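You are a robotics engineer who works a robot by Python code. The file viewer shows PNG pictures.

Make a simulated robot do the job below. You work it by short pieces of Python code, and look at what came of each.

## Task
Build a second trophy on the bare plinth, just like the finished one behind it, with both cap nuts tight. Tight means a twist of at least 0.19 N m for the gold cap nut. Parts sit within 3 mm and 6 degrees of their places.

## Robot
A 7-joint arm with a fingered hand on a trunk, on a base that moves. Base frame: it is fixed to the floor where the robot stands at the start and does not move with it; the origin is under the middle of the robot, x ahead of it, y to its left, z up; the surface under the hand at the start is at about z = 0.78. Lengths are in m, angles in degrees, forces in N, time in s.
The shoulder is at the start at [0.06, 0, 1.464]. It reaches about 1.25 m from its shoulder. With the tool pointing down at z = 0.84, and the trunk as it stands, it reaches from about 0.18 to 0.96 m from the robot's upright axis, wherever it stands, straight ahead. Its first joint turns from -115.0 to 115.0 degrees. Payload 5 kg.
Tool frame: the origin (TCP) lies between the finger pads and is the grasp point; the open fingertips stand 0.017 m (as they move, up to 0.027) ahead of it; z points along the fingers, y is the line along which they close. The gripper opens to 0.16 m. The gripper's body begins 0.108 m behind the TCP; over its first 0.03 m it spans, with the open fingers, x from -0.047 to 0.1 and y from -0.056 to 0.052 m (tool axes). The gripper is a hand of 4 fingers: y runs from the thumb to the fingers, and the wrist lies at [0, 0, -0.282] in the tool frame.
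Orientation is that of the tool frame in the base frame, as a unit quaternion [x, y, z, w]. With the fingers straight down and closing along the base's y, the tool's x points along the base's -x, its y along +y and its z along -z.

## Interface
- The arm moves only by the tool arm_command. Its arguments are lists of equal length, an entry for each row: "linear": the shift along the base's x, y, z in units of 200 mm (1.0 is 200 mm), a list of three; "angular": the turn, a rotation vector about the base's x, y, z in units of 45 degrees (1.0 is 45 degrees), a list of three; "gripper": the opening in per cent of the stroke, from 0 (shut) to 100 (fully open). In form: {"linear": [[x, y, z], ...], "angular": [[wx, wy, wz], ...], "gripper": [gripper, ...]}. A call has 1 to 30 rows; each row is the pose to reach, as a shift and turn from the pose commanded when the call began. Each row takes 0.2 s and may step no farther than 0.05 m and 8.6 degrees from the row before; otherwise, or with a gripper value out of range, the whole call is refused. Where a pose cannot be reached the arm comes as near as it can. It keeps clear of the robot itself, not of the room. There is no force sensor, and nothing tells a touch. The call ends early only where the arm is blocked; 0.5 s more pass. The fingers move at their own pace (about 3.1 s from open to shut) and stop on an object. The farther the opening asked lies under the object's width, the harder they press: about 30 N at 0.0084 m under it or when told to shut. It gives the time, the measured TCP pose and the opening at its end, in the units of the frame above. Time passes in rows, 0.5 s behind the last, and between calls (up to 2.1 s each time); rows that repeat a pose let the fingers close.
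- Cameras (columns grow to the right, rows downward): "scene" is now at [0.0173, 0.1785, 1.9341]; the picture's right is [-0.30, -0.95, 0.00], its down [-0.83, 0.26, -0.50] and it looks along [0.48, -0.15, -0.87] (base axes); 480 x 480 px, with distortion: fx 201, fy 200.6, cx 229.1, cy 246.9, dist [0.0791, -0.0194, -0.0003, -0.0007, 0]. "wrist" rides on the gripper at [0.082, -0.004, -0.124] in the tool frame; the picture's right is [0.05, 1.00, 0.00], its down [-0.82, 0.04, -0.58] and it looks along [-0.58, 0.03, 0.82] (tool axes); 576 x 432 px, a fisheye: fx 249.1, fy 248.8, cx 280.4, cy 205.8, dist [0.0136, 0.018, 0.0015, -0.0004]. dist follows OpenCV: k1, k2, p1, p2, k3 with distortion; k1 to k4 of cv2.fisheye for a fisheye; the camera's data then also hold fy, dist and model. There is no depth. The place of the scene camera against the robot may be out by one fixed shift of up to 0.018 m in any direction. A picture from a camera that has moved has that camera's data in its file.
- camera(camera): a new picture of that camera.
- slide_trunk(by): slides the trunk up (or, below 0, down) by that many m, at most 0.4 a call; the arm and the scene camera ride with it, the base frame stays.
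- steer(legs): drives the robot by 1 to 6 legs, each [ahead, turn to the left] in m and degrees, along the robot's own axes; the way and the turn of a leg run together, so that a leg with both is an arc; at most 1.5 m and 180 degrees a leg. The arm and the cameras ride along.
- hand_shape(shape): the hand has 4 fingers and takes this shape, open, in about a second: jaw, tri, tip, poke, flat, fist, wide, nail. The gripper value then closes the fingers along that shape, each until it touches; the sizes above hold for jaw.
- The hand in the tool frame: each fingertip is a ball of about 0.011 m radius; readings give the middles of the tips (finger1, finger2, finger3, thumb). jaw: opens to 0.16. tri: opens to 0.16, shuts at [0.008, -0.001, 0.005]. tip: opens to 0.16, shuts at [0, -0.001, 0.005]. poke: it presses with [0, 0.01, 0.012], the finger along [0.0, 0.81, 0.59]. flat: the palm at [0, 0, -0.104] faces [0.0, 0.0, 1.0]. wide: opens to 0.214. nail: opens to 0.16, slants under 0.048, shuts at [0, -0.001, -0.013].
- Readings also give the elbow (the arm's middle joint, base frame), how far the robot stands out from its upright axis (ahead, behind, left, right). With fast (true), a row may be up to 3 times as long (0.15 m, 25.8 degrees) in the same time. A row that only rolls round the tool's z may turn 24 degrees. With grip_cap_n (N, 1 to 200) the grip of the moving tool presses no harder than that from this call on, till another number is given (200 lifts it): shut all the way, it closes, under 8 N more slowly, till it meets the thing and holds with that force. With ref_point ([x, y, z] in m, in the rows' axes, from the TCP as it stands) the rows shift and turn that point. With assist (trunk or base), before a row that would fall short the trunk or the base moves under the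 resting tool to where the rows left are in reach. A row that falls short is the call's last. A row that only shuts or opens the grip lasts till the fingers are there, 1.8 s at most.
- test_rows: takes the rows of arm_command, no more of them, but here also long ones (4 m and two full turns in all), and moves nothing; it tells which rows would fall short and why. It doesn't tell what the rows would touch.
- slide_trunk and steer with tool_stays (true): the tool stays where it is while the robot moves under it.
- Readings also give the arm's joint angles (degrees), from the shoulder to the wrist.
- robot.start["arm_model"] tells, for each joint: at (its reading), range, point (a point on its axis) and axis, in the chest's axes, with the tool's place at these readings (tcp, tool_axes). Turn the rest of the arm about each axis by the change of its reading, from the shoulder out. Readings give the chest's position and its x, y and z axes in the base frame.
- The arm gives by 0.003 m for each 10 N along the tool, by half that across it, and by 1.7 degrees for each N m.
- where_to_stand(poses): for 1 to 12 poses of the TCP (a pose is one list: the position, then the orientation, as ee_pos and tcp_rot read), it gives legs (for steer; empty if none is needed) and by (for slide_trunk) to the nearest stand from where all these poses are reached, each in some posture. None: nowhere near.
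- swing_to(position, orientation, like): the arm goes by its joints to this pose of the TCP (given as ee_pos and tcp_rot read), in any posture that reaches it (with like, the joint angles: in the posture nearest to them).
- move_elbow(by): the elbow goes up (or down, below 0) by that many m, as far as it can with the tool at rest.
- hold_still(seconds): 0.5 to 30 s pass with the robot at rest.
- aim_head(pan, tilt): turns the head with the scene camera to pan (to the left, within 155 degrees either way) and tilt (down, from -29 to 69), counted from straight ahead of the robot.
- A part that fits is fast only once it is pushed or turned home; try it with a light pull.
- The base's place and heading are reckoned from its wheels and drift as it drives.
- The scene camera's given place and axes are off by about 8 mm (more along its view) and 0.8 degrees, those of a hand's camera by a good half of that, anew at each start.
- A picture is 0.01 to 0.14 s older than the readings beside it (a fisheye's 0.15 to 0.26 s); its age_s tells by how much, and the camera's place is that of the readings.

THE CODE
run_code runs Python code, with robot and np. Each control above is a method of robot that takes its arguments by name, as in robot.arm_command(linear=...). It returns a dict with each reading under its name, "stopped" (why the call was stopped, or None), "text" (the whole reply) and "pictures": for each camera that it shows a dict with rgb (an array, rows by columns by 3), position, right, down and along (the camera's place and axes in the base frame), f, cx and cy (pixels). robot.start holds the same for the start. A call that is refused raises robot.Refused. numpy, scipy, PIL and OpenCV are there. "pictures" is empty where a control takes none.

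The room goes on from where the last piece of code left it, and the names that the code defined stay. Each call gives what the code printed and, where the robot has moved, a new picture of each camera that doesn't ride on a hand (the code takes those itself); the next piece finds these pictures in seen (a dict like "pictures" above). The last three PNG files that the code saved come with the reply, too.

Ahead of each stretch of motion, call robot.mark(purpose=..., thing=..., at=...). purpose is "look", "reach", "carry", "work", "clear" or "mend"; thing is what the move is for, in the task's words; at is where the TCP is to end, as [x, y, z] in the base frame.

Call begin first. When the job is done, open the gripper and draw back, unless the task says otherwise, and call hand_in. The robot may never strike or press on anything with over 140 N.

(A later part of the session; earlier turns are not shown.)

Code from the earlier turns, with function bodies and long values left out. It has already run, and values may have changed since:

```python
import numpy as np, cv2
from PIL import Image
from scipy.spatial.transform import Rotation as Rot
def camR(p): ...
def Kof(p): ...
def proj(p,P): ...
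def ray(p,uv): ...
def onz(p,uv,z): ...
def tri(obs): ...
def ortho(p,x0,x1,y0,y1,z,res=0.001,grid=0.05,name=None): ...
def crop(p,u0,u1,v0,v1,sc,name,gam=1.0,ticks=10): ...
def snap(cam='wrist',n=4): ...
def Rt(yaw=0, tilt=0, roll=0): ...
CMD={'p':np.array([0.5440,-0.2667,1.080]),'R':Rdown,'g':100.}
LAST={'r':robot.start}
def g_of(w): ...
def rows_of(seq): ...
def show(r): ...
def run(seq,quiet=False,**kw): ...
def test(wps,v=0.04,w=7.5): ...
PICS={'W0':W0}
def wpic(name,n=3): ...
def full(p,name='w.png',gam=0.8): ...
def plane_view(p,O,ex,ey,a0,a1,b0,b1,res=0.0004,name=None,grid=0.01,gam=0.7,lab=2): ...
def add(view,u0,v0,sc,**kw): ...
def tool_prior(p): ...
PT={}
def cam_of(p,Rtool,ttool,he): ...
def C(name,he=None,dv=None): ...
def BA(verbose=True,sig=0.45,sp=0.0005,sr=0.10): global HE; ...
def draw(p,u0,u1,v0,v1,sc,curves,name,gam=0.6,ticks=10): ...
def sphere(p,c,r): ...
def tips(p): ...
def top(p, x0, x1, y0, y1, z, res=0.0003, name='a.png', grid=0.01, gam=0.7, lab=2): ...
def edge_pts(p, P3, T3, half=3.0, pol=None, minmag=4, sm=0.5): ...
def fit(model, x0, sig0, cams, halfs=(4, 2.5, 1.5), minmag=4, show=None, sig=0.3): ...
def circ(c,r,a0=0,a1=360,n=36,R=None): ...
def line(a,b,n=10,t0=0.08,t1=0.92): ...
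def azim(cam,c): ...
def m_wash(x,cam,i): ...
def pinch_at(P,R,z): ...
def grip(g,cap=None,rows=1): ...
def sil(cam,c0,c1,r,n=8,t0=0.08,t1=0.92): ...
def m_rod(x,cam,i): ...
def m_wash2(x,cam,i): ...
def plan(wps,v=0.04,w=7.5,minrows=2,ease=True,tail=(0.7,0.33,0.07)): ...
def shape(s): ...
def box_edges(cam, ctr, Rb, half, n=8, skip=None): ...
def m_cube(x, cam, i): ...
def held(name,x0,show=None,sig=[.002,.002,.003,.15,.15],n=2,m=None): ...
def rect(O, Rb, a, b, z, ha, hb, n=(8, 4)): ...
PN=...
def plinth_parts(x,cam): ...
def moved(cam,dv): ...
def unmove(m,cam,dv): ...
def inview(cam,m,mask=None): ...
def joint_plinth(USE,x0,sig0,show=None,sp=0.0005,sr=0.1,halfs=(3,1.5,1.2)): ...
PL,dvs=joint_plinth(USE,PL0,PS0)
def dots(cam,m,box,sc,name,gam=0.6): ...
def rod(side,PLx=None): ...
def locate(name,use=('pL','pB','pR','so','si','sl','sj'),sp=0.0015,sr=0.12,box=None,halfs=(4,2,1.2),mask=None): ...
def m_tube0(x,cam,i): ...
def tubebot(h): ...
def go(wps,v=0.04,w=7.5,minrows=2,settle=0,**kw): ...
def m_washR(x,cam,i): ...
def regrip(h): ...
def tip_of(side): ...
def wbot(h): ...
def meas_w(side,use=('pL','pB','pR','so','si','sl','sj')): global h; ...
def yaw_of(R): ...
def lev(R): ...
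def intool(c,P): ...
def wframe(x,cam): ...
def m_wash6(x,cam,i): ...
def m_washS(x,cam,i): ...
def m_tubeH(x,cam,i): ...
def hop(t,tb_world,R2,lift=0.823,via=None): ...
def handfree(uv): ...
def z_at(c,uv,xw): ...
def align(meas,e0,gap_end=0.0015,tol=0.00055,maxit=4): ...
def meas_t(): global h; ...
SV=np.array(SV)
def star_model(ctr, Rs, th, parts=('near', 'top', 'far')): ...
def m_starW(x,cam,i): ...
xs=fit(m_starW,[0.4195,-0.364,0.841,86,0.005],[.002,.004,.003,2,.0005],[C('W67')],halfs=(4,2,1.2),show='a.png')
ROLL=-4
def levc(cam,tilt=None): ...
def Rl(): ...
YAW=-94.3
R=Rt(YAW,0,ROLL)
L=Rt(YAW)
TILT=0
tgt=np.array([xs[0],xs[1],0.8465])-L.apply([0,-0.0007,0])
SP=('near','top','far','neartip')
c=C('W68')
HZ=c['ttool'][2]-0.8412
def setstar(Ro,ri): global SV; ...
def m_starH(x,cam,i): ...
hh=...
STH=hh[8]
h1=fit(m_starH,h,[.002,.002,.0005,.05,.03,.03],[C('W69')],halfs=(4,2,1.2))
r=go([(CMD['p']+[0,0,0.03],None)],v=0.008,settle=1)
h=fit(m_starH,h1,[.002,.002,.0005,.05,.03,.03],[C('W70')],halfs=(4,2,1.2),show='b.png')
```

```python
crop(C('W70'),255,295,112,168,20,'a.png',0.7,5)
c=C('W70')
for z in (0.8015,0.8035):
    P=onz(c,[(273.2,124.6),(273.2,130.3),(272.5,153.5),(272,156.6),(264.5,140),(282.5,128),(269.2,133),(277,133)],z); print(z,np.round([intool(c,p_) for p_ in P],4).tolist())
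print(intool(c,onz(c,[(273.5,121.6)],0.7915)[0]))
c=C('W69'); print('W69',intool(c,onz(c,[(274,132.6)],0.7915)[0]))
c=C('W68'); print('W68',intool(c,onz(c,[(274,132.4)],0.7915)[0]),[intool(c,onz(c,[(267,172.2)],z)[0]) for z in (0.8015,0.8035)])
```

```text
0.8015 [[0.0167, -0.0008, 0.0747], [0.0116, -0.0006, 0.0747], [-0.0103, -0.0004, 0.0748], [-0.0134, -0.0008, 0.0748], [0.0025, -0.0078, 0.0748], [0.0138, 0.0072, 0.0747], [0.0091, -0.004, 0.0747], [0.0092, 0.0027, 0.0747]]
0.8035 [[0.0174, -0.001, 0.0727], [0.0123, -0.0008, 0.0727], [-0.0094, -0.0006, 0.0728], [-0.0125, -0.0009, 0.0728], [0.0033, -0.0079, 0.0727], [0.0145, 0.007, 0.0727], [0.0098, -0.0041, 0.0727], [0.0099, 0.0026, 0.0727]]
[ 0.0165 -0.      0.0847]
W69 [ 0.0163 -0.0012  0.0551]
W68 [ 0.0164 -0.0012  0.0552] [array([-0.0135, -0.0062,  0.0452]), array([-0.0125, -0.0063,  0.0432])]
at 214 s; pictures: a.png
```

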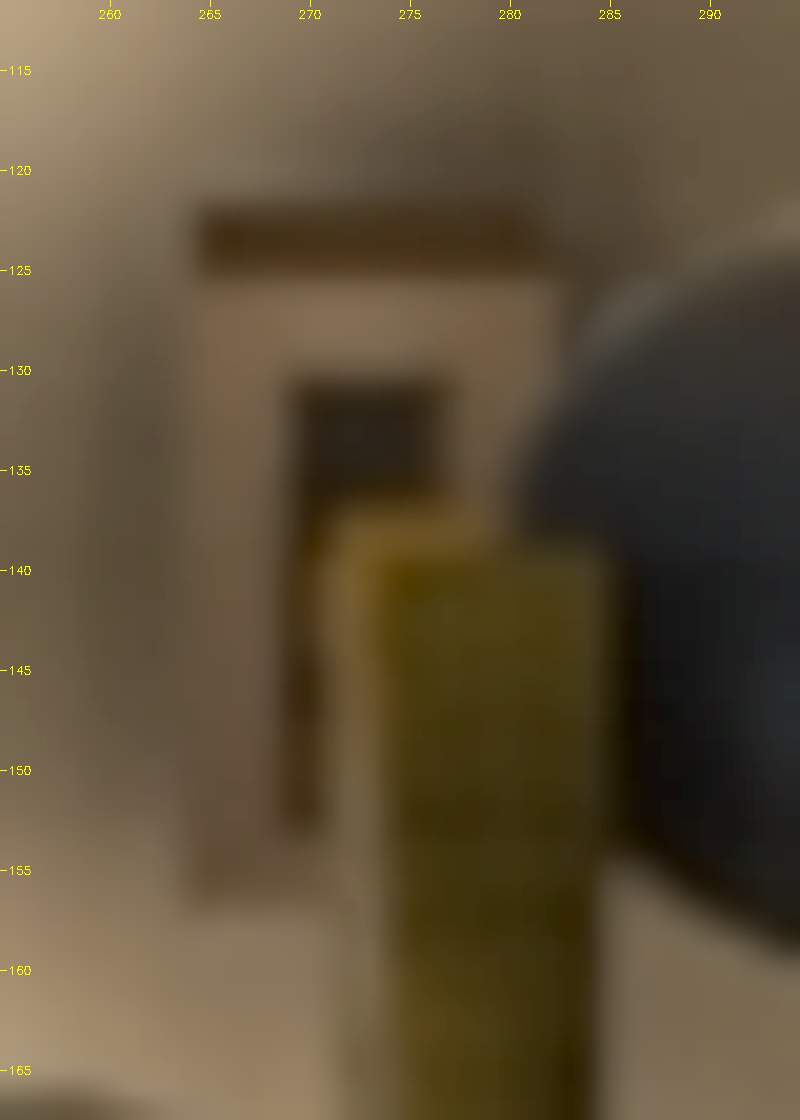

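```python
FOOT=np.array([0.0004,-0.0008,0.055]); H0=h.copy()
PD=dict(zip(PN,PL)); SOCK=np.array([PD['cx'],PD['cy'],PD['soz']])
YAW=-94.26-2.6; R=Rt(YAW,0,ROLL); L=Rt(YAW)
tgt=SOCK-L.apply(FOOT)+[-0.0008,0,0.028]
wps=[([0.45,-0.35,0.97],None),([0.62,-0.32,1.01],None),([0.80,-0.24,1.02],R),([0.885,-0.03,1.02],R),(tgt+[-0.004,-0.012,0.06],R),(tgt,R)]
test(wps)
r=go(wps,v=[0.035,0.045,0.045,0.045,0.04,0.022],settle=2); print(r['stands out'],r['fingertips'])
W71=wpic('W71',6); full(W71); h=fit(m_starH,h,[.002,.002,.0005,.05,.03,.03],[C('W71')],halfs=(4,2,1.2)); crop(W71,220,340,40,250,5,'a.png',0.6);
```

```text
25 every row is in reach
fingertips at the last pose, as now bent (base frame): [[0.925, 0.113, 0.917], [0.922, 0.083, 0.916], [0.914, 0.054, 0.916], [0.898, 0.086, 0.917]]
t 220.1 pos [0.912, 0.0832, 0.9199] err mm [-0.4 -1.5 -0.9] rot err [ 0.07 -0.06 -0.03] open 0.0019 stopped None q [-10.8, 79.4, -9.9, 59.5, 14.1, 38.1, 5.3]
[0.976, 0.31, 0.35, 0.35] [[0.03, 0.0077, 0.0048], [-0.0002, 0.0097, 0.0055], [-0.0295, 0.0045, 0.0054], [-0.0004, -0.0137, 0.003]]
fit [-0.0004, -0.00068, 0.0056, -0.03973, -0.01036, -0.05557] sd [0.00041, 0.00018, 0.00045, 0.0101, 0.00656, 0.0035] n 50 med 0.35
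at 220 s; pictures: scene, w.png, a.png
```

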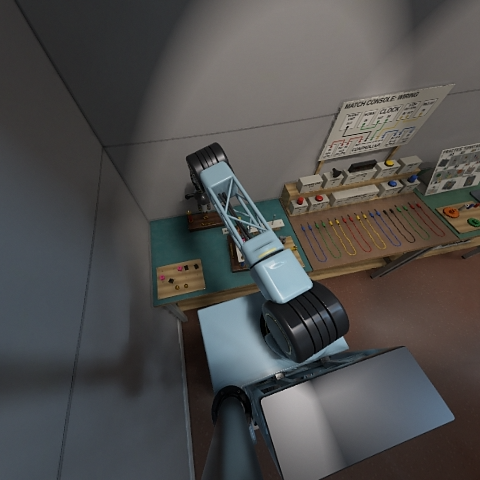

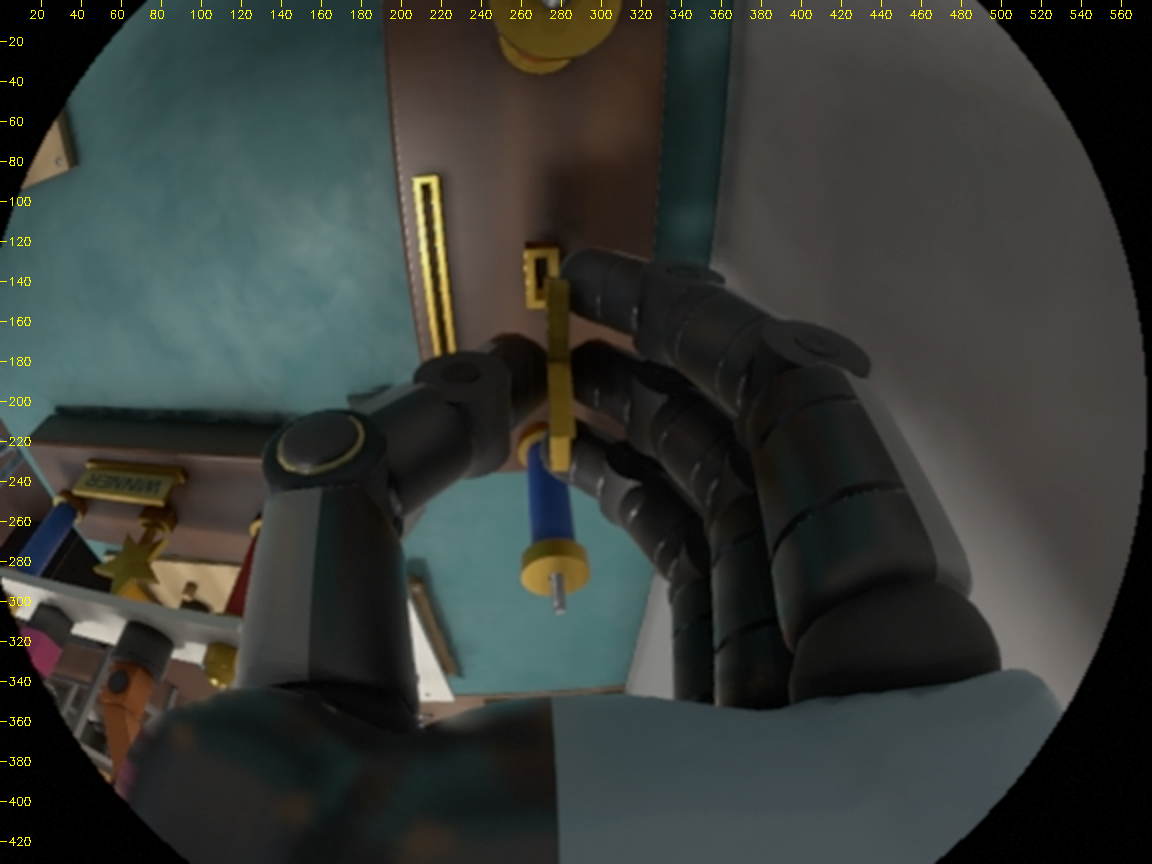

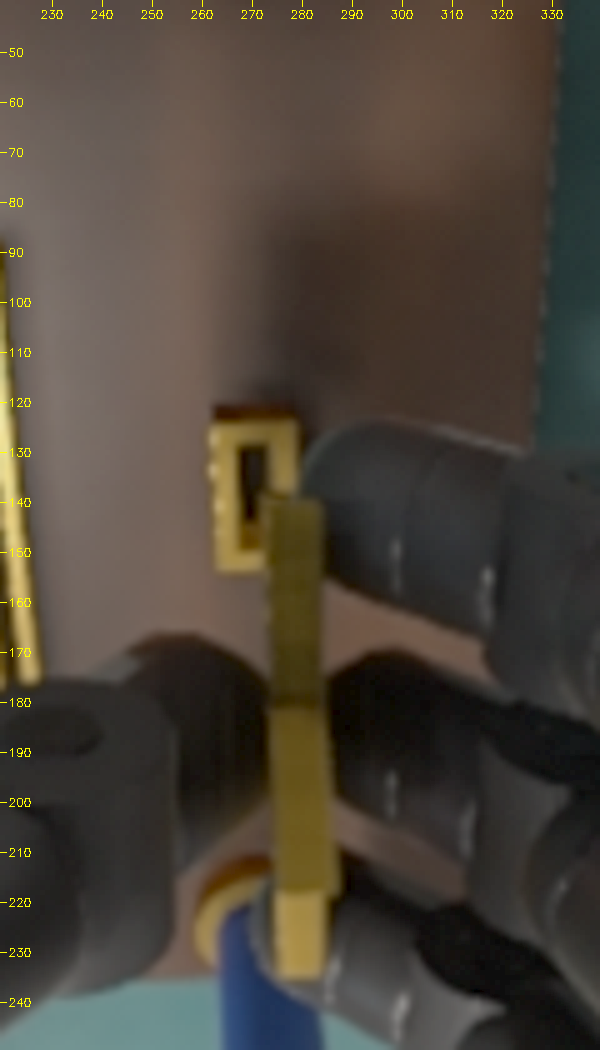

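```python
W71=wpic('W71',10)
def star_model(ctr,Rs,th,parts=('near','top','far')):
    V=lambda k,s: ctr+Rs.apply([SV[k,0],s*th/2,SV[k,1]]); m=[]
    cross=lambda k: line(V(k,1),V(k,-1),3,.3,.7)
    side=lambda k,l,n,t0=.1,t1=.9,ss=(1,-1):[line(V(k,s),V(l,s),n,t0,t1) for s in ss]
    m+=[cross(1),cross(0),cross(8),cross(2)]+side(1,2,7,ss=(-1,))+side(0,1,7,ss=(-1,))+side(8,9,5,.08,.45)
    if 'leg' in parts: m+=[line(V(4,1),V(4,-1),2,.1,.3)]+side(4,3,4,.03,.3,ss=(1,))
    return m
SP=('leg',)
h=fit(m_starH,h,[.002,.002,.0005,.08,.03,.05],[C('W71')],halfs=(2,1.5,1.2))
ims=[]
for k,hh_ in (('W70',H0),('W71',h)):
    cam=C(k); im=crop(cam,258,298,118,242,9,None,0.6,5); Lc=levc(cam); Rs=Lc*Rot.from_rotvec(hh_[3:6])*Rot.from_euler('x',180,degrees=True); ctr=cam['ttool']+Lc.apply(hh_[:3])
    im2=im.copy()
    for s in (1,-1):
        uv=proj(cam,ctr+Rs.apply(np.c_[SV[:,0],np.full(10,s*STH/2),SV[:,1]])); cv2.polylines(im2,[np.round((uv-[258,118]+.5)*9).astype(np.int32)],True,(0,255,0) if s==1 else (255,0,0),1)
    ims+=[im,im2]
Image.fromarray(np.hstack(ims)).save('a.png')
```

```text
fit [-0.00072, -0.00082, 0.00588, -0.01347, -0.01224, -0.05632] sd [0.00031, 0.0001, 0.00041, 0.00532, 0.0065, 0.0038] n 39 med 0.27
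at 220 s; pictures: a.png
```

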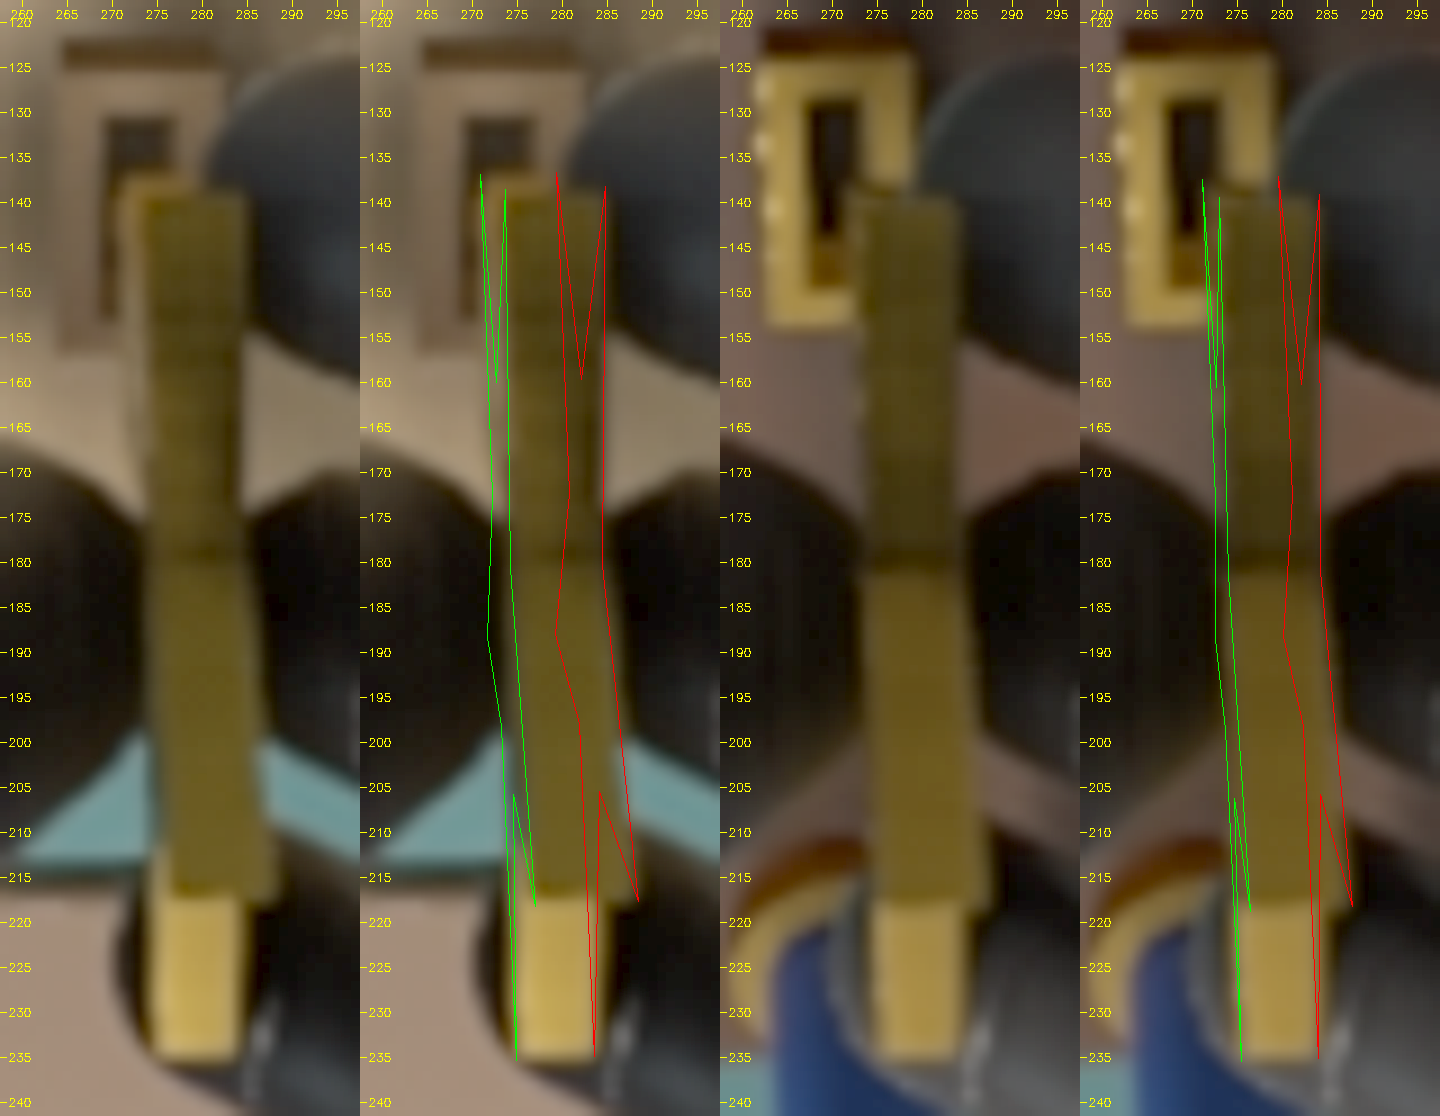

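```python
def m_sock(x,cam,i):
    O=np.array([x[0],x[1],0]); Rb=Rot.from_euler('z',x[3],degrees=True)
    so=rect(O,Rb,0,0,x[2],0.0076,0.0146,(8,4)); si=rect(O,Rb,0,0,x[2],x[4],x[5],(6,2)); sl=rect(O,Rb,PD['slx'],0,x[2]-0.007,PD['sla'],PD['slb'],(12,3)); sj=rect(O,Rb,PD['slx'],0,x[2]-0.007,PD['sja'],PD['sjb'],(12,1))
    cut=lambda e,a,b:(e[0][a:b],e[1][a:b])
    return SOCKUSE(so,si,sl,sj,cut)
SOCKUSE=lambda so,si,sl,sj,cut:[so[0],so[1],cut(so[2],0,2),cut(so[3],5,8),si[0],si[1],cut(si[3],4,6),sl[0],cut(sl[1],0,9),cut(sl[3],3,12),cut(sj[1],0,9),cut(sj[3],3,12)]
c=C('W71'); xk=fit(m_sock,np.r_[SOCK,-4.26,0.0031,0.0104],[.003,.003,.0007,.5,.0004,.0004],[c],halfs=(3,2,1.2),show='a.png'); print(intool(c,xk[:3]))
FOOT=np.array([-0.0006,0.0001,0.055]); rv=np.array([-0.016,-0.018,-0.056])
Lc=Rl(); Rstar=Lc*Rot.from_rotvec(rv); want=Rt(xk[3]-90); dR=want*Rstar.inv(); print(np.degrees(dR.as_rotvec()))
footW=CMD['p']+Lc.apply(FOOT); e=intool(c,xk[:3])-FOOT; print('err',e)
newfoot=footW+Lc.apply([e[0],e[1],0])+[0,0,-(e[2]-0.0025)]
FT=CMD['R'].inv().apply(Lc.apply(FOOT))   # foot in the true tool frame
Rn=dR*CMD['R']; pn=newfoot-Rn.apply(FT)
r=go([(pn,Rn)],v=0.009,settle=2)
W72=wpic('W72',8); crop(W72,200,300,80,245,6,'b.png',0.6)
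```

```text
fit [0.91051, 0.08402, 0.83716, -3.98787, 0.00316, 0.01058] sd [0.00012, 0.00023, 0.00051, 0.22699, 0.00018, 0.0003] n 66 med 0.18
[-0.     -0.0022  0.0832]
[ 1.1132  0.815  -0.3366]
err [ 0.0006 -0.0023  0.0282]
t 221.6 pos [0.9109, 0.0852, 0.8957] err mm [-0.1  0.7  0.6] rot err [ 0.07 -0.22 -0.23] open 0.0009 stopped None q [-9.8, 82.0, -9.0, 56.8, 14.6, 38.5, 5.1]
at 222 s; pictures: scene, a.png, b.png
```

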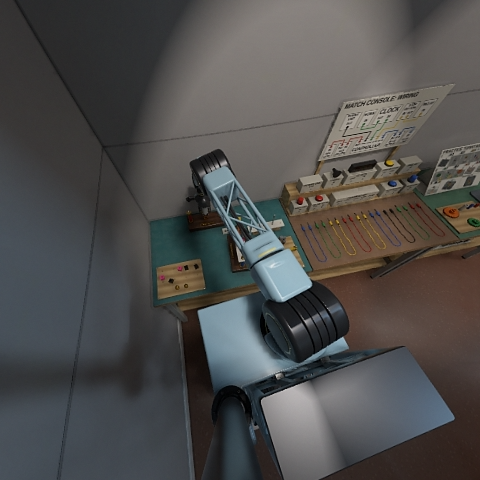

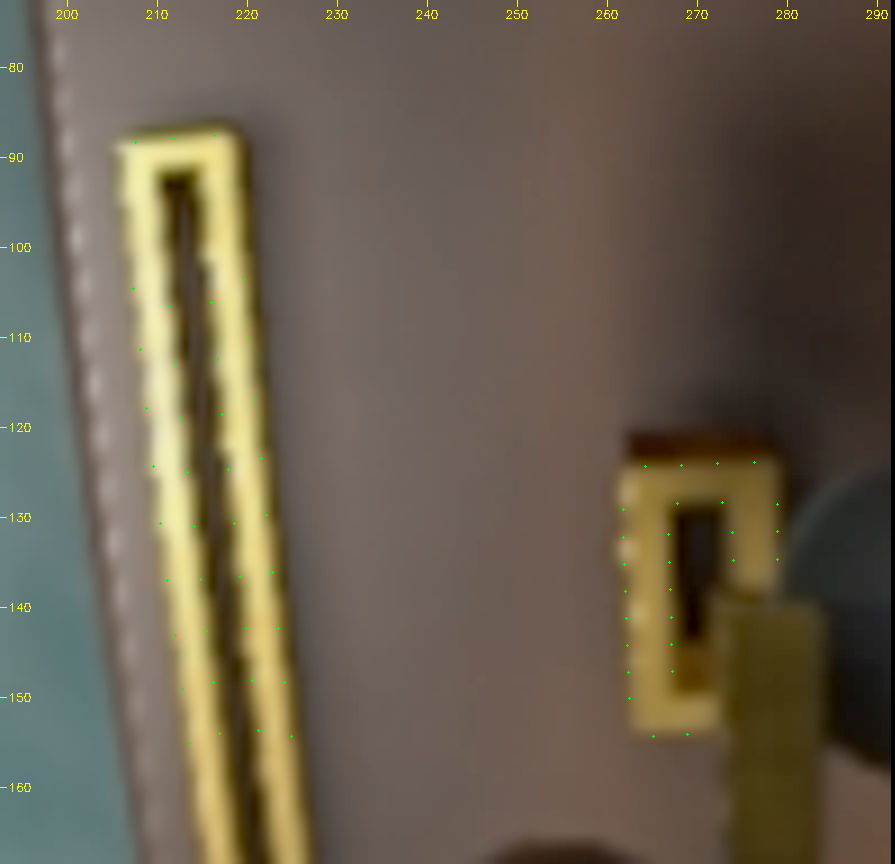

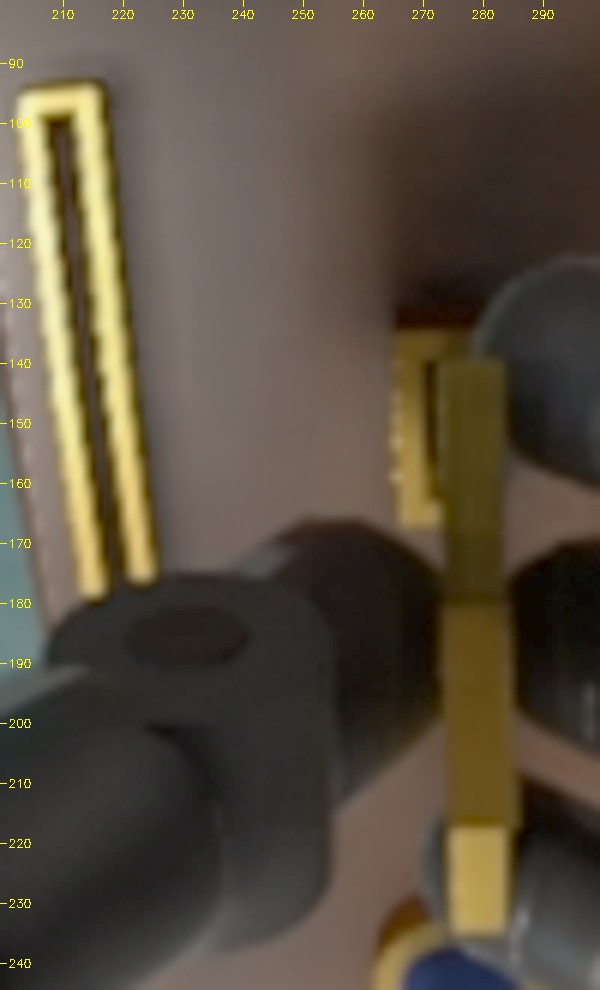

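```python
c=C('W72'); print(LAST['r']['fingertips'])
def m_star2(x,cam,i):
    Lc=levc(cam); Rs=Lc*Rot.from_rotvec([x[3],x[4],x[5]])*Rot.from_euler('x',180,degrees=True); ctr=cam['ttool']+Lc.apply(x[:3])
    V=lambda k,s: ctr+Rs.apply([SV[k,0],s*STH/2,SV[k,1]])
    cross=lambda k: line(V(k,1),V(k,-1),3,.3,.7)
    side=lambda k,l,n,t0=.1,t1=.9,ss=(1,-1):[line(V(k,s),V(l,s),n,t0,t1) for s in ss]
    return [cross(1),cross(0),cross(8),cross(2)]+side(1,2,9)+side(0,1,9)+side(8,9,5,.08,.45)
h2=fit(m_star2,h+[0,0,0,-0.02,0,0],[.002,.002,.0005,.08,.03,.05],[c],halfs=(2,1.5,1.2),minmag=2.5)
SOCKUSE=lambda so,si,sl,sj,cut:[cut(so[0],2,4),so[1],cut(so[3],6,8),si[1],sl[0],sj[0],cut(sl[1],0,9),cut(sl[3],3,12),cut(sj[1],0,9),cut(sj[3],3,12)]
xk2=fit(m_sock,xk,[.003,.003,.0005,.2,1e-5,1e-5],[c],halfs=(3,2,1.2),show='b.png'); print('sock',intool(c,xk2[:3]))
ims=[]
for k,hh_ in (('W71',h),('W72',h2)):
    cam=C(k); im=crop(cam,258,298,118,242,9,None,0.6,5); Lc=levc(cam); Rs=Lc*Rot.from_rotvec(hh_[3:6])*Rot.from_euler('x',180,degrees=True); ctr=cam['ttool']+Lc.apply(hh_[:3])
    im2=im.copy()
    for s in (1,-1):
        uv=proj(cam,ctr+Rs.apply(np.c_[SV[:,0],np.full(10,s*STH/2),SV[:,1]])); cv2.polylines(im2,[np.round((uv-[258,118]+.5)*9).astype(np.int32)],True,(0,255,0) if s==1 else (255,0,0),1)
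    ims+=[im,im2]; print(k,'foot',hh_[:3]+Rot.from_rotvec(hh_[3:6]).apply([0,0,0.0495]))
Image.fromarray(np.hstack(ims)).save('a.png'); print('W70 foot',H0[:3]+Rot.from_rotvec(H0[3:6]).apply([0,0,0.0495]))
```

```text
[[0.03, 0.0077, 0.0048], [-0.0002, 0.0097, 0.0055], [-0.0295, 0.0045, 0.0054], [0.0, -0.014, 0.004]]
fit [-0.00049, -0.00071, 0.006, -0.05131, -0.01718, -0.05719] sd [0.00037, 0.00016, 0.00043, 0.00882, 0.0063, 0.00281] n 56 med 0.20
fit [0.90971, 0.08452, 0.83725, -3.96474, 0.00316, 0.01058] sd [0.0001, 0.00022, 0.0004, 0.1669, 1e-05, 1e-05] n 58 med 0.25
sock [-0.0012 -0.0003  0.0583]
W71 foot [-0.0013 -0.0001  0.0554]
W72 foot [-0.0013  0.0019  0.0554]
W70 foot [-0.0009 -0.0008  0.055 ]
at 222 s; pictures: b.png, a.png
```

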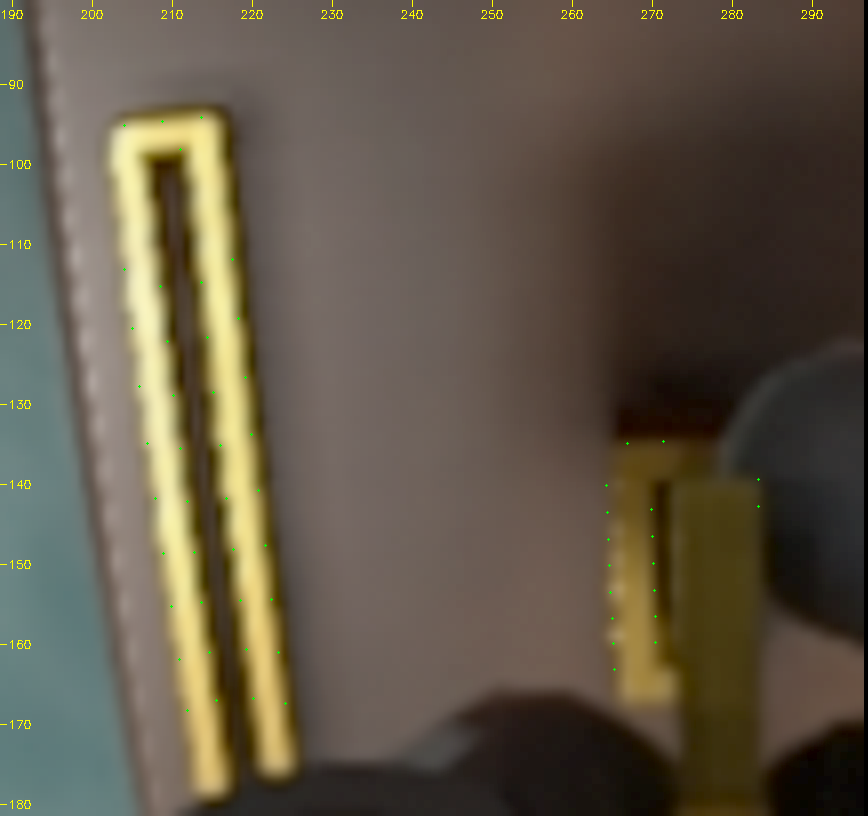

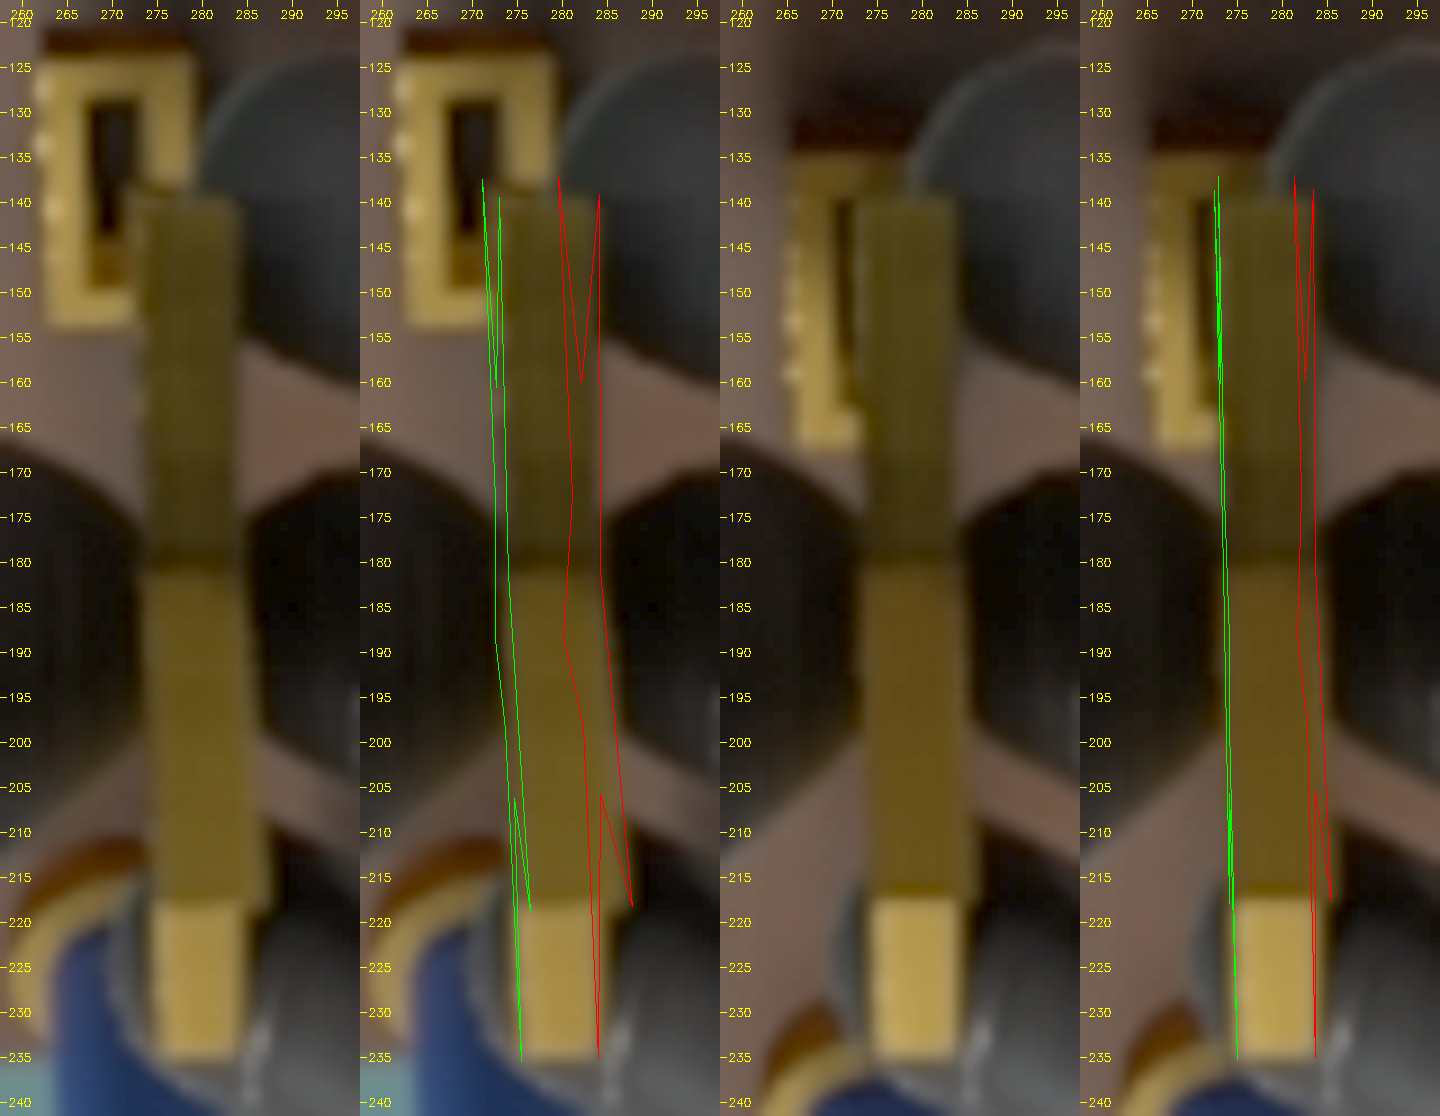

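```python
print(h2,xk2,FT,FOOT,SV,STH)
W73=wpic('W73',3)
h3=fit(m_star2,h2,[.0015,.0015,.0006,.05,.05,.05],[C('W73')],halfs=(3,2,1.5),minmag=2.5,show='a.png')
xk3=fit(m_sock,xk2,[.002,.002,.0003,1,.0002,.0002],[C('W73')],halfs=(3,2,1.5),minmag=2.5,show='b.png')
full(W73)
```

```text
[-0.0005 -0.0007  0.006  -0.0513 -0.0172 -0.0572] [ 0.9097  0.0845  0.8372 -3.9647  0.0032  0.0106] [-0.0006 -0.0037  0.0549] [-0.0006  0.0001  0.055 ] [[ 0.      0.0356]
 [ 0.0088  0.0121]
 [ 0.0339  0.011 ]
 [ 0.0142 -0.0046]
 [ 0.0209 -0.0288]
 [ 0.     -0.0149]
 [-0.0209 -0.0288]
 [-0.0142 -0.0046]
 [-0.0339  0.011 ]
 [-0.0088  0.0121]] 0.005871937312259157
fit [-0.00058, -0.00067, 0.00611, -0.05159, -0.01779, -0.0565] sd [0.0004, 0.00015, 0.00048, 0.00803, 0.00622, 0.00287] n 54 med 0.17
fit [0.90974, 0.08456, 0.83729, -3.87702, 0.00322, 0.01058] sd [0.00011, 0.00025, 0.00028, 0.28474, 0.00014, 0.0002] n 58 med 0.25
at 222 s; pictures: a.png, b.png, w.png
```

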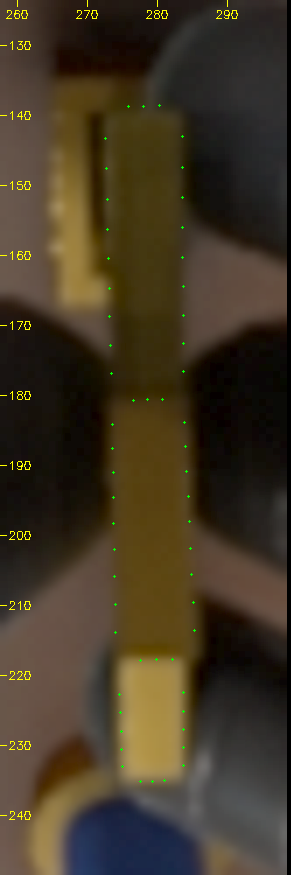

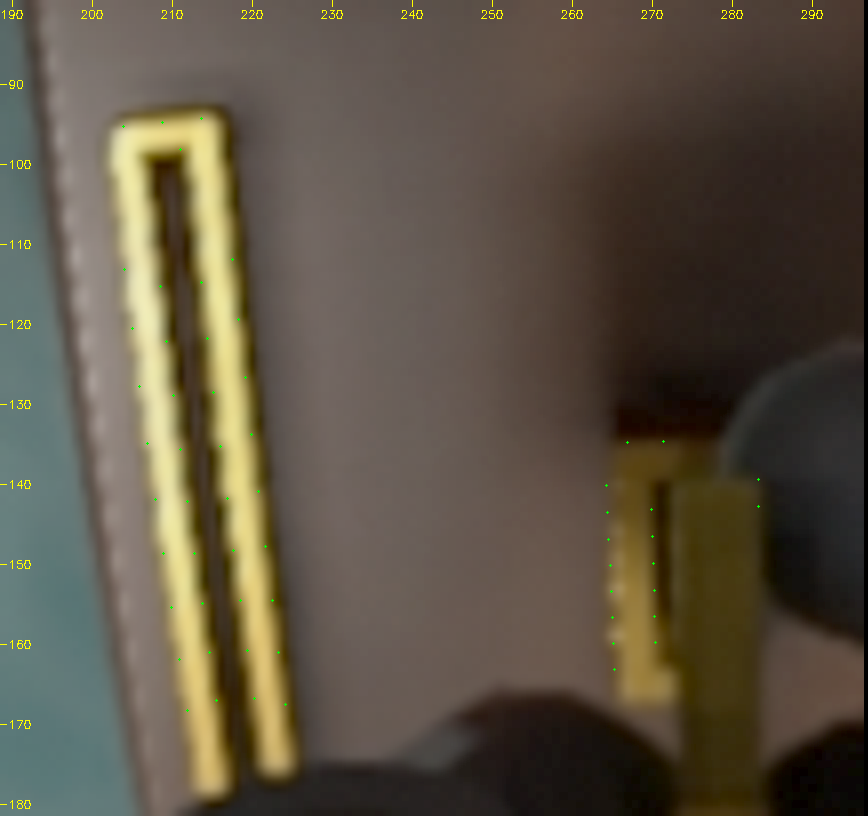

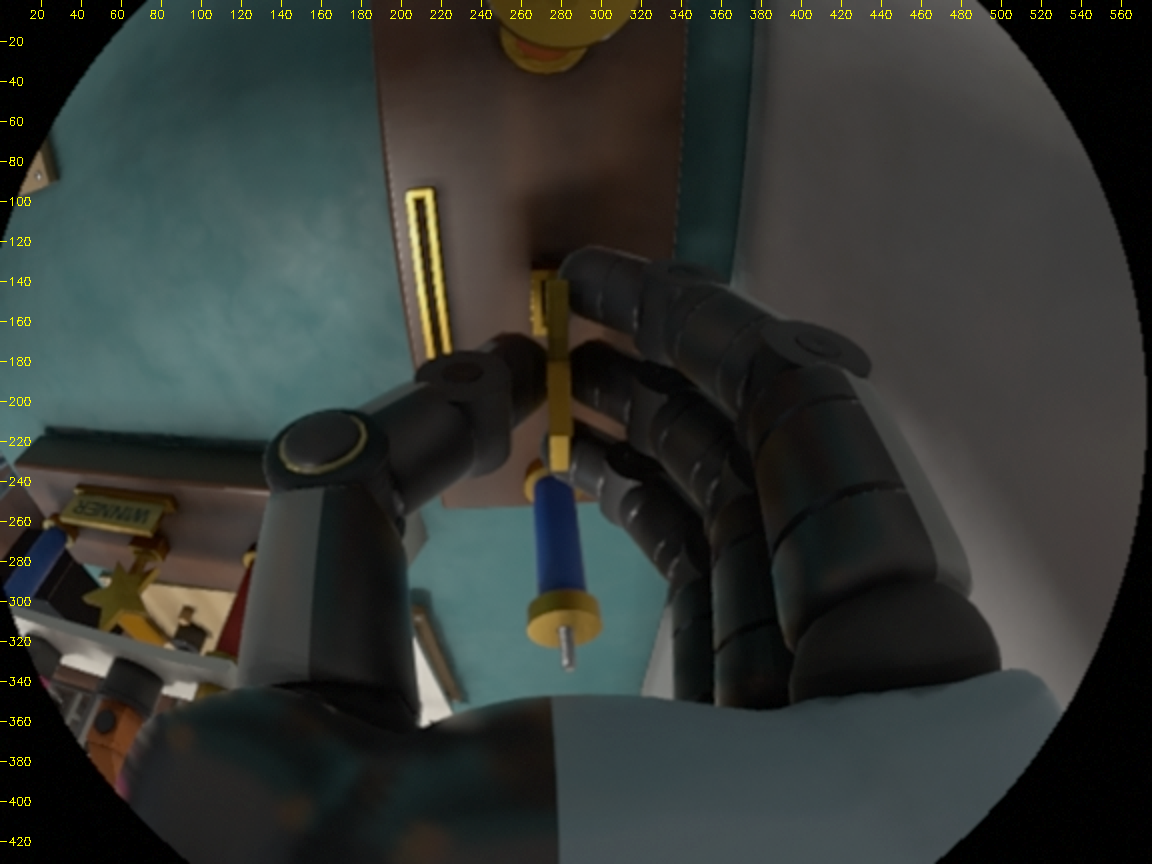

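```python
def star_pose(name,h):
    cam=C(name); Lc=levc(cam); Rs=Lc*Rot.from_rotvec(h[3:6])*Rot.from_euler('x',180,degrees=True); ctr=cam['ttool']+Lc.apply(h[:3]); return ctr,Rs
ctr,Rs=star_pose('W73',h3)
print(ctr,Rs.as_matrix().round(4))
foot=ctr+Rs.apply([0,0,-0.0495]); print('foot',foot,'sock',xk3[:4])
print(C('W73')['ttool'],CMD['p'], (C('W73')['Rtool']*CMD['R'].inv()).as_rotvec(degrees=True))
print(Rs.as_euler('ZYX',degrees=True))
print(LAST['r']['text'])
```

```text
[0.91   0.084  0.8895] [[ 0.0718 -0.9967 -0.0386]
 [ 0.9974  0.0718  0.0015]
 [ 0.0013 -0.0386  0.9993]]
foot [0.9119 0.084  0.84  ] sock [ 0.9097  0.0846  0.8373 -3.877 ]
[0.9108 0.0844 0.8956] [0.911  0.0845 0.8951] [ 0.1078 -0.1816 -0.1392]
[85.883  -0.0749 -2.2121]
time: 221.6
ee_pos: [0.9109, 0.0852, 0.8957]
tcp_rot: [0.751, 0.659, 0.026, 0.015]
opening: 0.0009
shape: jaw
fingertips: [[0.03, 0.0077, 0.0048], [-0.0002, 0.0097, 0.0055], [-0.0295, 0.0045, 0.0054], [0.0, -0.014, 0.004]]
joint angles: [-9.8, 82.0, -9.0, 56.8, 14.6, 38.5, 5.1]
elbow: [0.5527, 0.0786, 1.4917]
joints allow a turn about the tool's z of: [190.0, -210.0]
trunk travel left (down, up): [-0.819, 0.171]
robot x, y, heading: [-0.0012, -0.0003, -0.1]
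stands out: [0.976, 0.31, 0.35, 0.35]
chest position: [0.001, 0.0009, 1.4647]
chest axes: [[1.0, 0.0, -0.0002], [0.0, 1.0, -0.0001], [0.0002, 0.0001, 1.0]]
head pan, tilt: [-17.7, 60.0]
at 222 s; pictures: none, as the robot has not moved
```

```python
dR=Rot.from_rotvec(Rs.apply([1,0,0])*np.radians(2.2))
newfoot=np.array([xk3[0],foot[1]+0.0002,0.8390])
pn=CMD['p']+(newfoot+dR.apply(C('W73')['ttool']-foot)-C('W73')['ttool']); Rn=dR*CMD['R']
print(pn)
robot.mark(purpose='carry',thing='star',at=[float(pn[0]),float(pn[1]),0.881])
go([(pn,Rn)],v=0.004,w=1.5,settle=1)
def meas_star(name,h0):
    wpic(name,3)
    h=fit(m_star2,h0,[.0015,.0015,.0006,.05,.05,.05],[C(name)],halfs=(3,2,1.5),minmag=2.5,show='a.png')
    k=fit(m_sock,xk3,[.002,.002,.0003,1,.0002,.0002],[C(name)],halfs=(3,2,1.5),minmag=2.5,show='b.png')
    ctr,Rs=star_pose(name,h); foot=ctr+Rs.apply([0,0,-0.0495]); print('foot',foot,'sock',k[:4],'euler',Rs.as_euler('ZYX',degrees=True),'tcp',C(name)['ttool'])
    return h,k,foot,Rs
h4,k4,foot,Rs=meas_star('W74',h3)
```

```text
[0.9109 0.0846 0.8941]
t 222.5 pos [0.9114, 0.0845, 0.895] err mm [ 0.5 -0.1  0.9] rot err [ 0.06  0.02 -0.13] open 0.0008 stopped None q [-9.5, 83.5, -9.1, 53.5, 14.3, 42.9, 5.5]
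fit [-0.00045, -0.00059, 0.00602, -0.05909, -0.01763, -0.05534] sd [0.00041, 0.00014, 0.00048, 0.00719, 0.00612, 0.00267] n 58 med 0.15
fit [0.91059, 0.08481, 0.83723, -3.68459, 0.00331, 0.01058] sd [0.00013, 0.00028, 0.00029, 0.28512, 0.0002, 0.0002] n 54 med 0.25
foot [0.9102 0.0844 0.839 ] sock [ 0.9106  0.0848  0.8372 -3.6846] euler [85.8115 -0.0323 -0.301 ] tcp [0.9109 0.0847 0.8945]
at 223 s; pictures: scene, a.png, b.png
```

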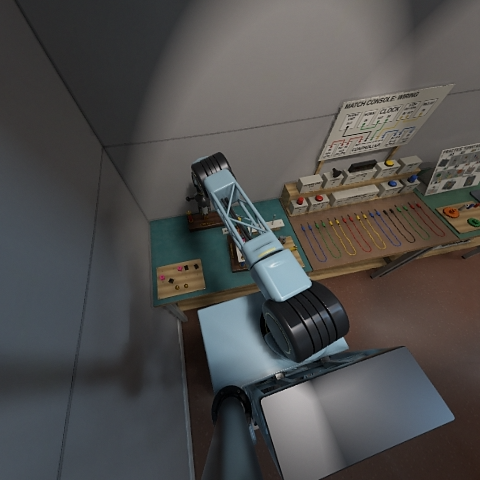

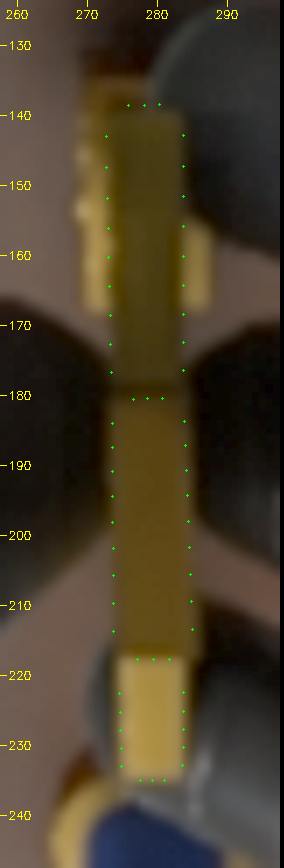

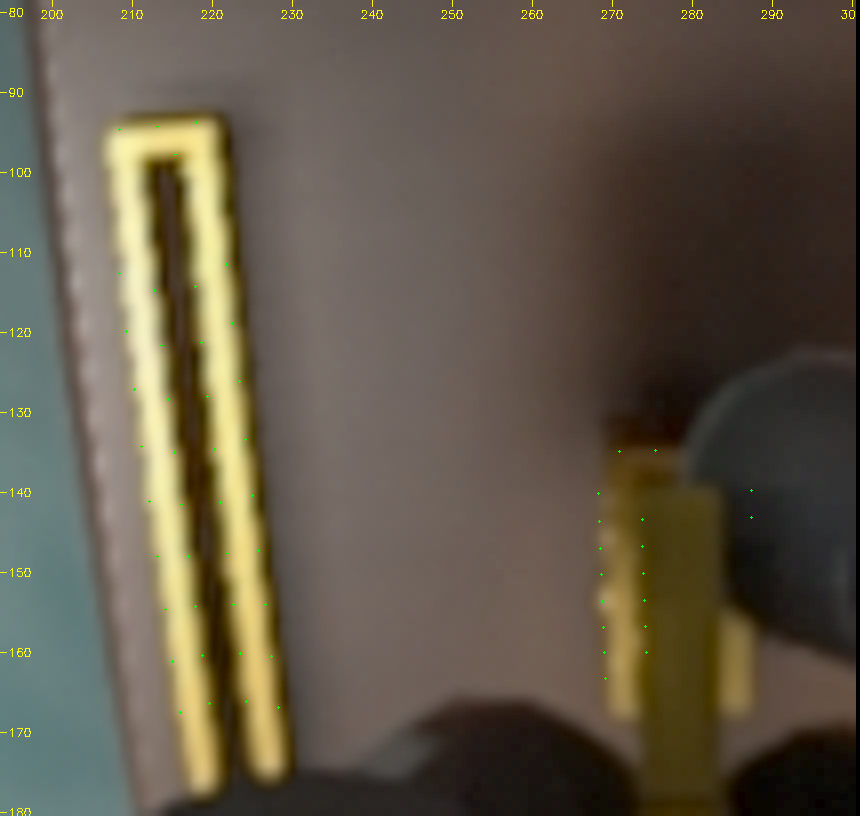

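```python
go([(CMD['p']+[0.0002,0.0001,-0.006],None)],v=0.002,settle=1)
h5,k5,foot,Rs=meas_star('W75',h4)
```

```text
t 223.8 pos [0.9119, 0.0844, 0.8907] err mm [ 0.8 -0.3  2.6] rot err [ 0.05 -0.14 -0.14] open 0.0009 stopped None q [-9.5, 84.0, -9.1, 52.7, 14.3, 43.0, 5.6]
fit [-0.00136, -0.00032, 0.00553, -0.0461, -0.00754, -0.05177] sd [0.00032, 0.00017, 0.00039, 0.00865, 0.00598, 0.00355] n 54 med 0.30
fit [0.91007, 0.08436, 0.83734, -3.79065, 0.00325, 0.01058] sd [0.00012, 0.00025, 0.00029, 0.25922, 0.00016, 0.0002] n 58 med 0.22
foot [0.9106 0.0838 0.8352] sock [ 0.9101  0.0844  0.8373 -3.7906] euler [85.6278 -0.6419  0.3509] tcp [0.9116 0.0844 0.8903]
at 224 s; pictures: scene, a.png, b.png
```

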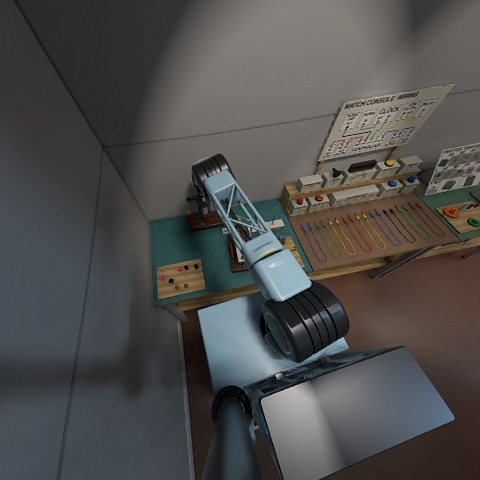

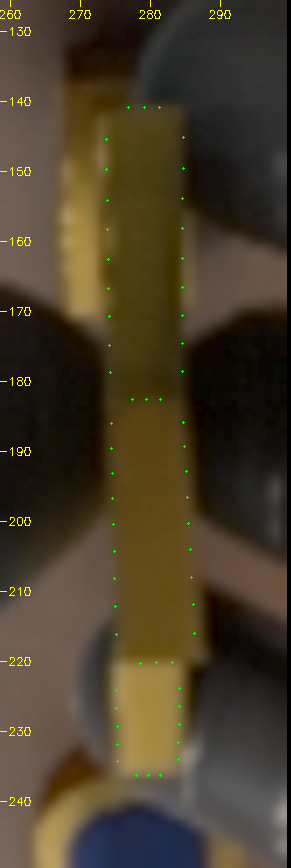

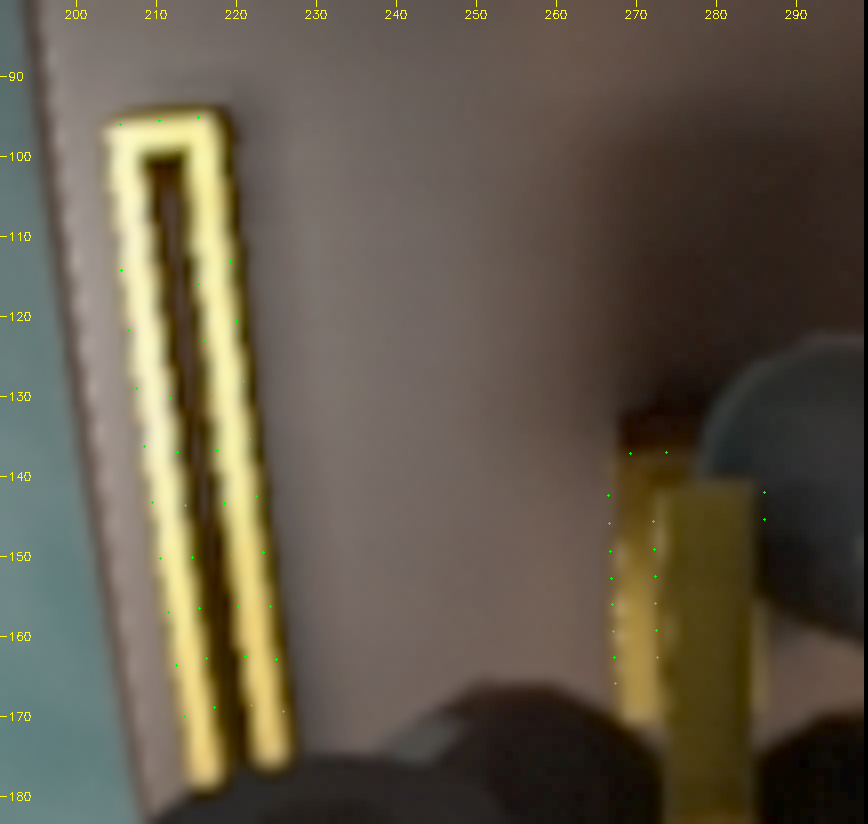

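```python
ha=fit(m_star2,h4,[.003,.003,.003,.05,.05,.05],[C('W74')],halfs=(3,2,1.5),minmag=2.5)
hb=fit(m_star2,h4,[.003,.003,.003,.05,.05,.05],[C('W75')],halfs=(3,2,1.5),minmag=2.5)
W76=wpic('W76',4)
hc=fit(m_star2,h4,[.003,.003,.003,.05,.05,.05],[C('W76')],halfs=(3,2,1.5),minmag=2.5)
for n_,h_ in (('W74',ha),('W75',hb),('W76',hc)):
    ctr,Rs=star_pose(n_,h_); print(n_,ctr,ctr+Rs.apply([0,0,-0.0495]),C(n_)['ttool'])
Image.fromarray(np.hstack([crop(PICS[n_],250,310,120,245,7,None,0.55) for n_ in ('W74','W75','W76')])).save('a.png')
print(LAST['r']['fingertips'])
```

```text
fit [0.00064, -0.00074, 0.00477, -0.05809, -0.01518, -0.05549] sd [0.0006, 0.00015, 0.00072, 0.00703, 0.00629, 0.0027] n 54 med 0.14
fit [-0.00114, -0.00036, 0.00521, -0.04598, -0.00665, -0.05203] sd [0.00039, 0.00018, 0.0005, 0.00869, 0.00617, 0.00358] n 54 med 0.30
fit [-0.00114, -0.00031, 0.00523, -0.04909, -0.00611, -0.05257] sd [0.0004, 0.00018, 0.00051, 0.00861, 0.00615, 0.00355] n 54 med 0.29
W74 [0.91   0.0855 0.8897] [0.9102 0.0856 0.8402] [0.9109 0.0847 0.8945]
W75 [0.9109 0.0834 0.8851] [0.9106 0.0841 0.8356] [0.9116 0.0844 0.8903]
W76 [0.9109 0.0834 0.885 ] [0.9108 0.0841 0.8355] [0.9116 0.0844 0.8903]
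[[0.03, 0.0077, 0.0048], [-0.0002, 0.0097, 0.0055], [-0.0295, 0.0045, 0.0054], [0.0, -0.014, 0.004]]
at 224 s; pictures: a.png
```

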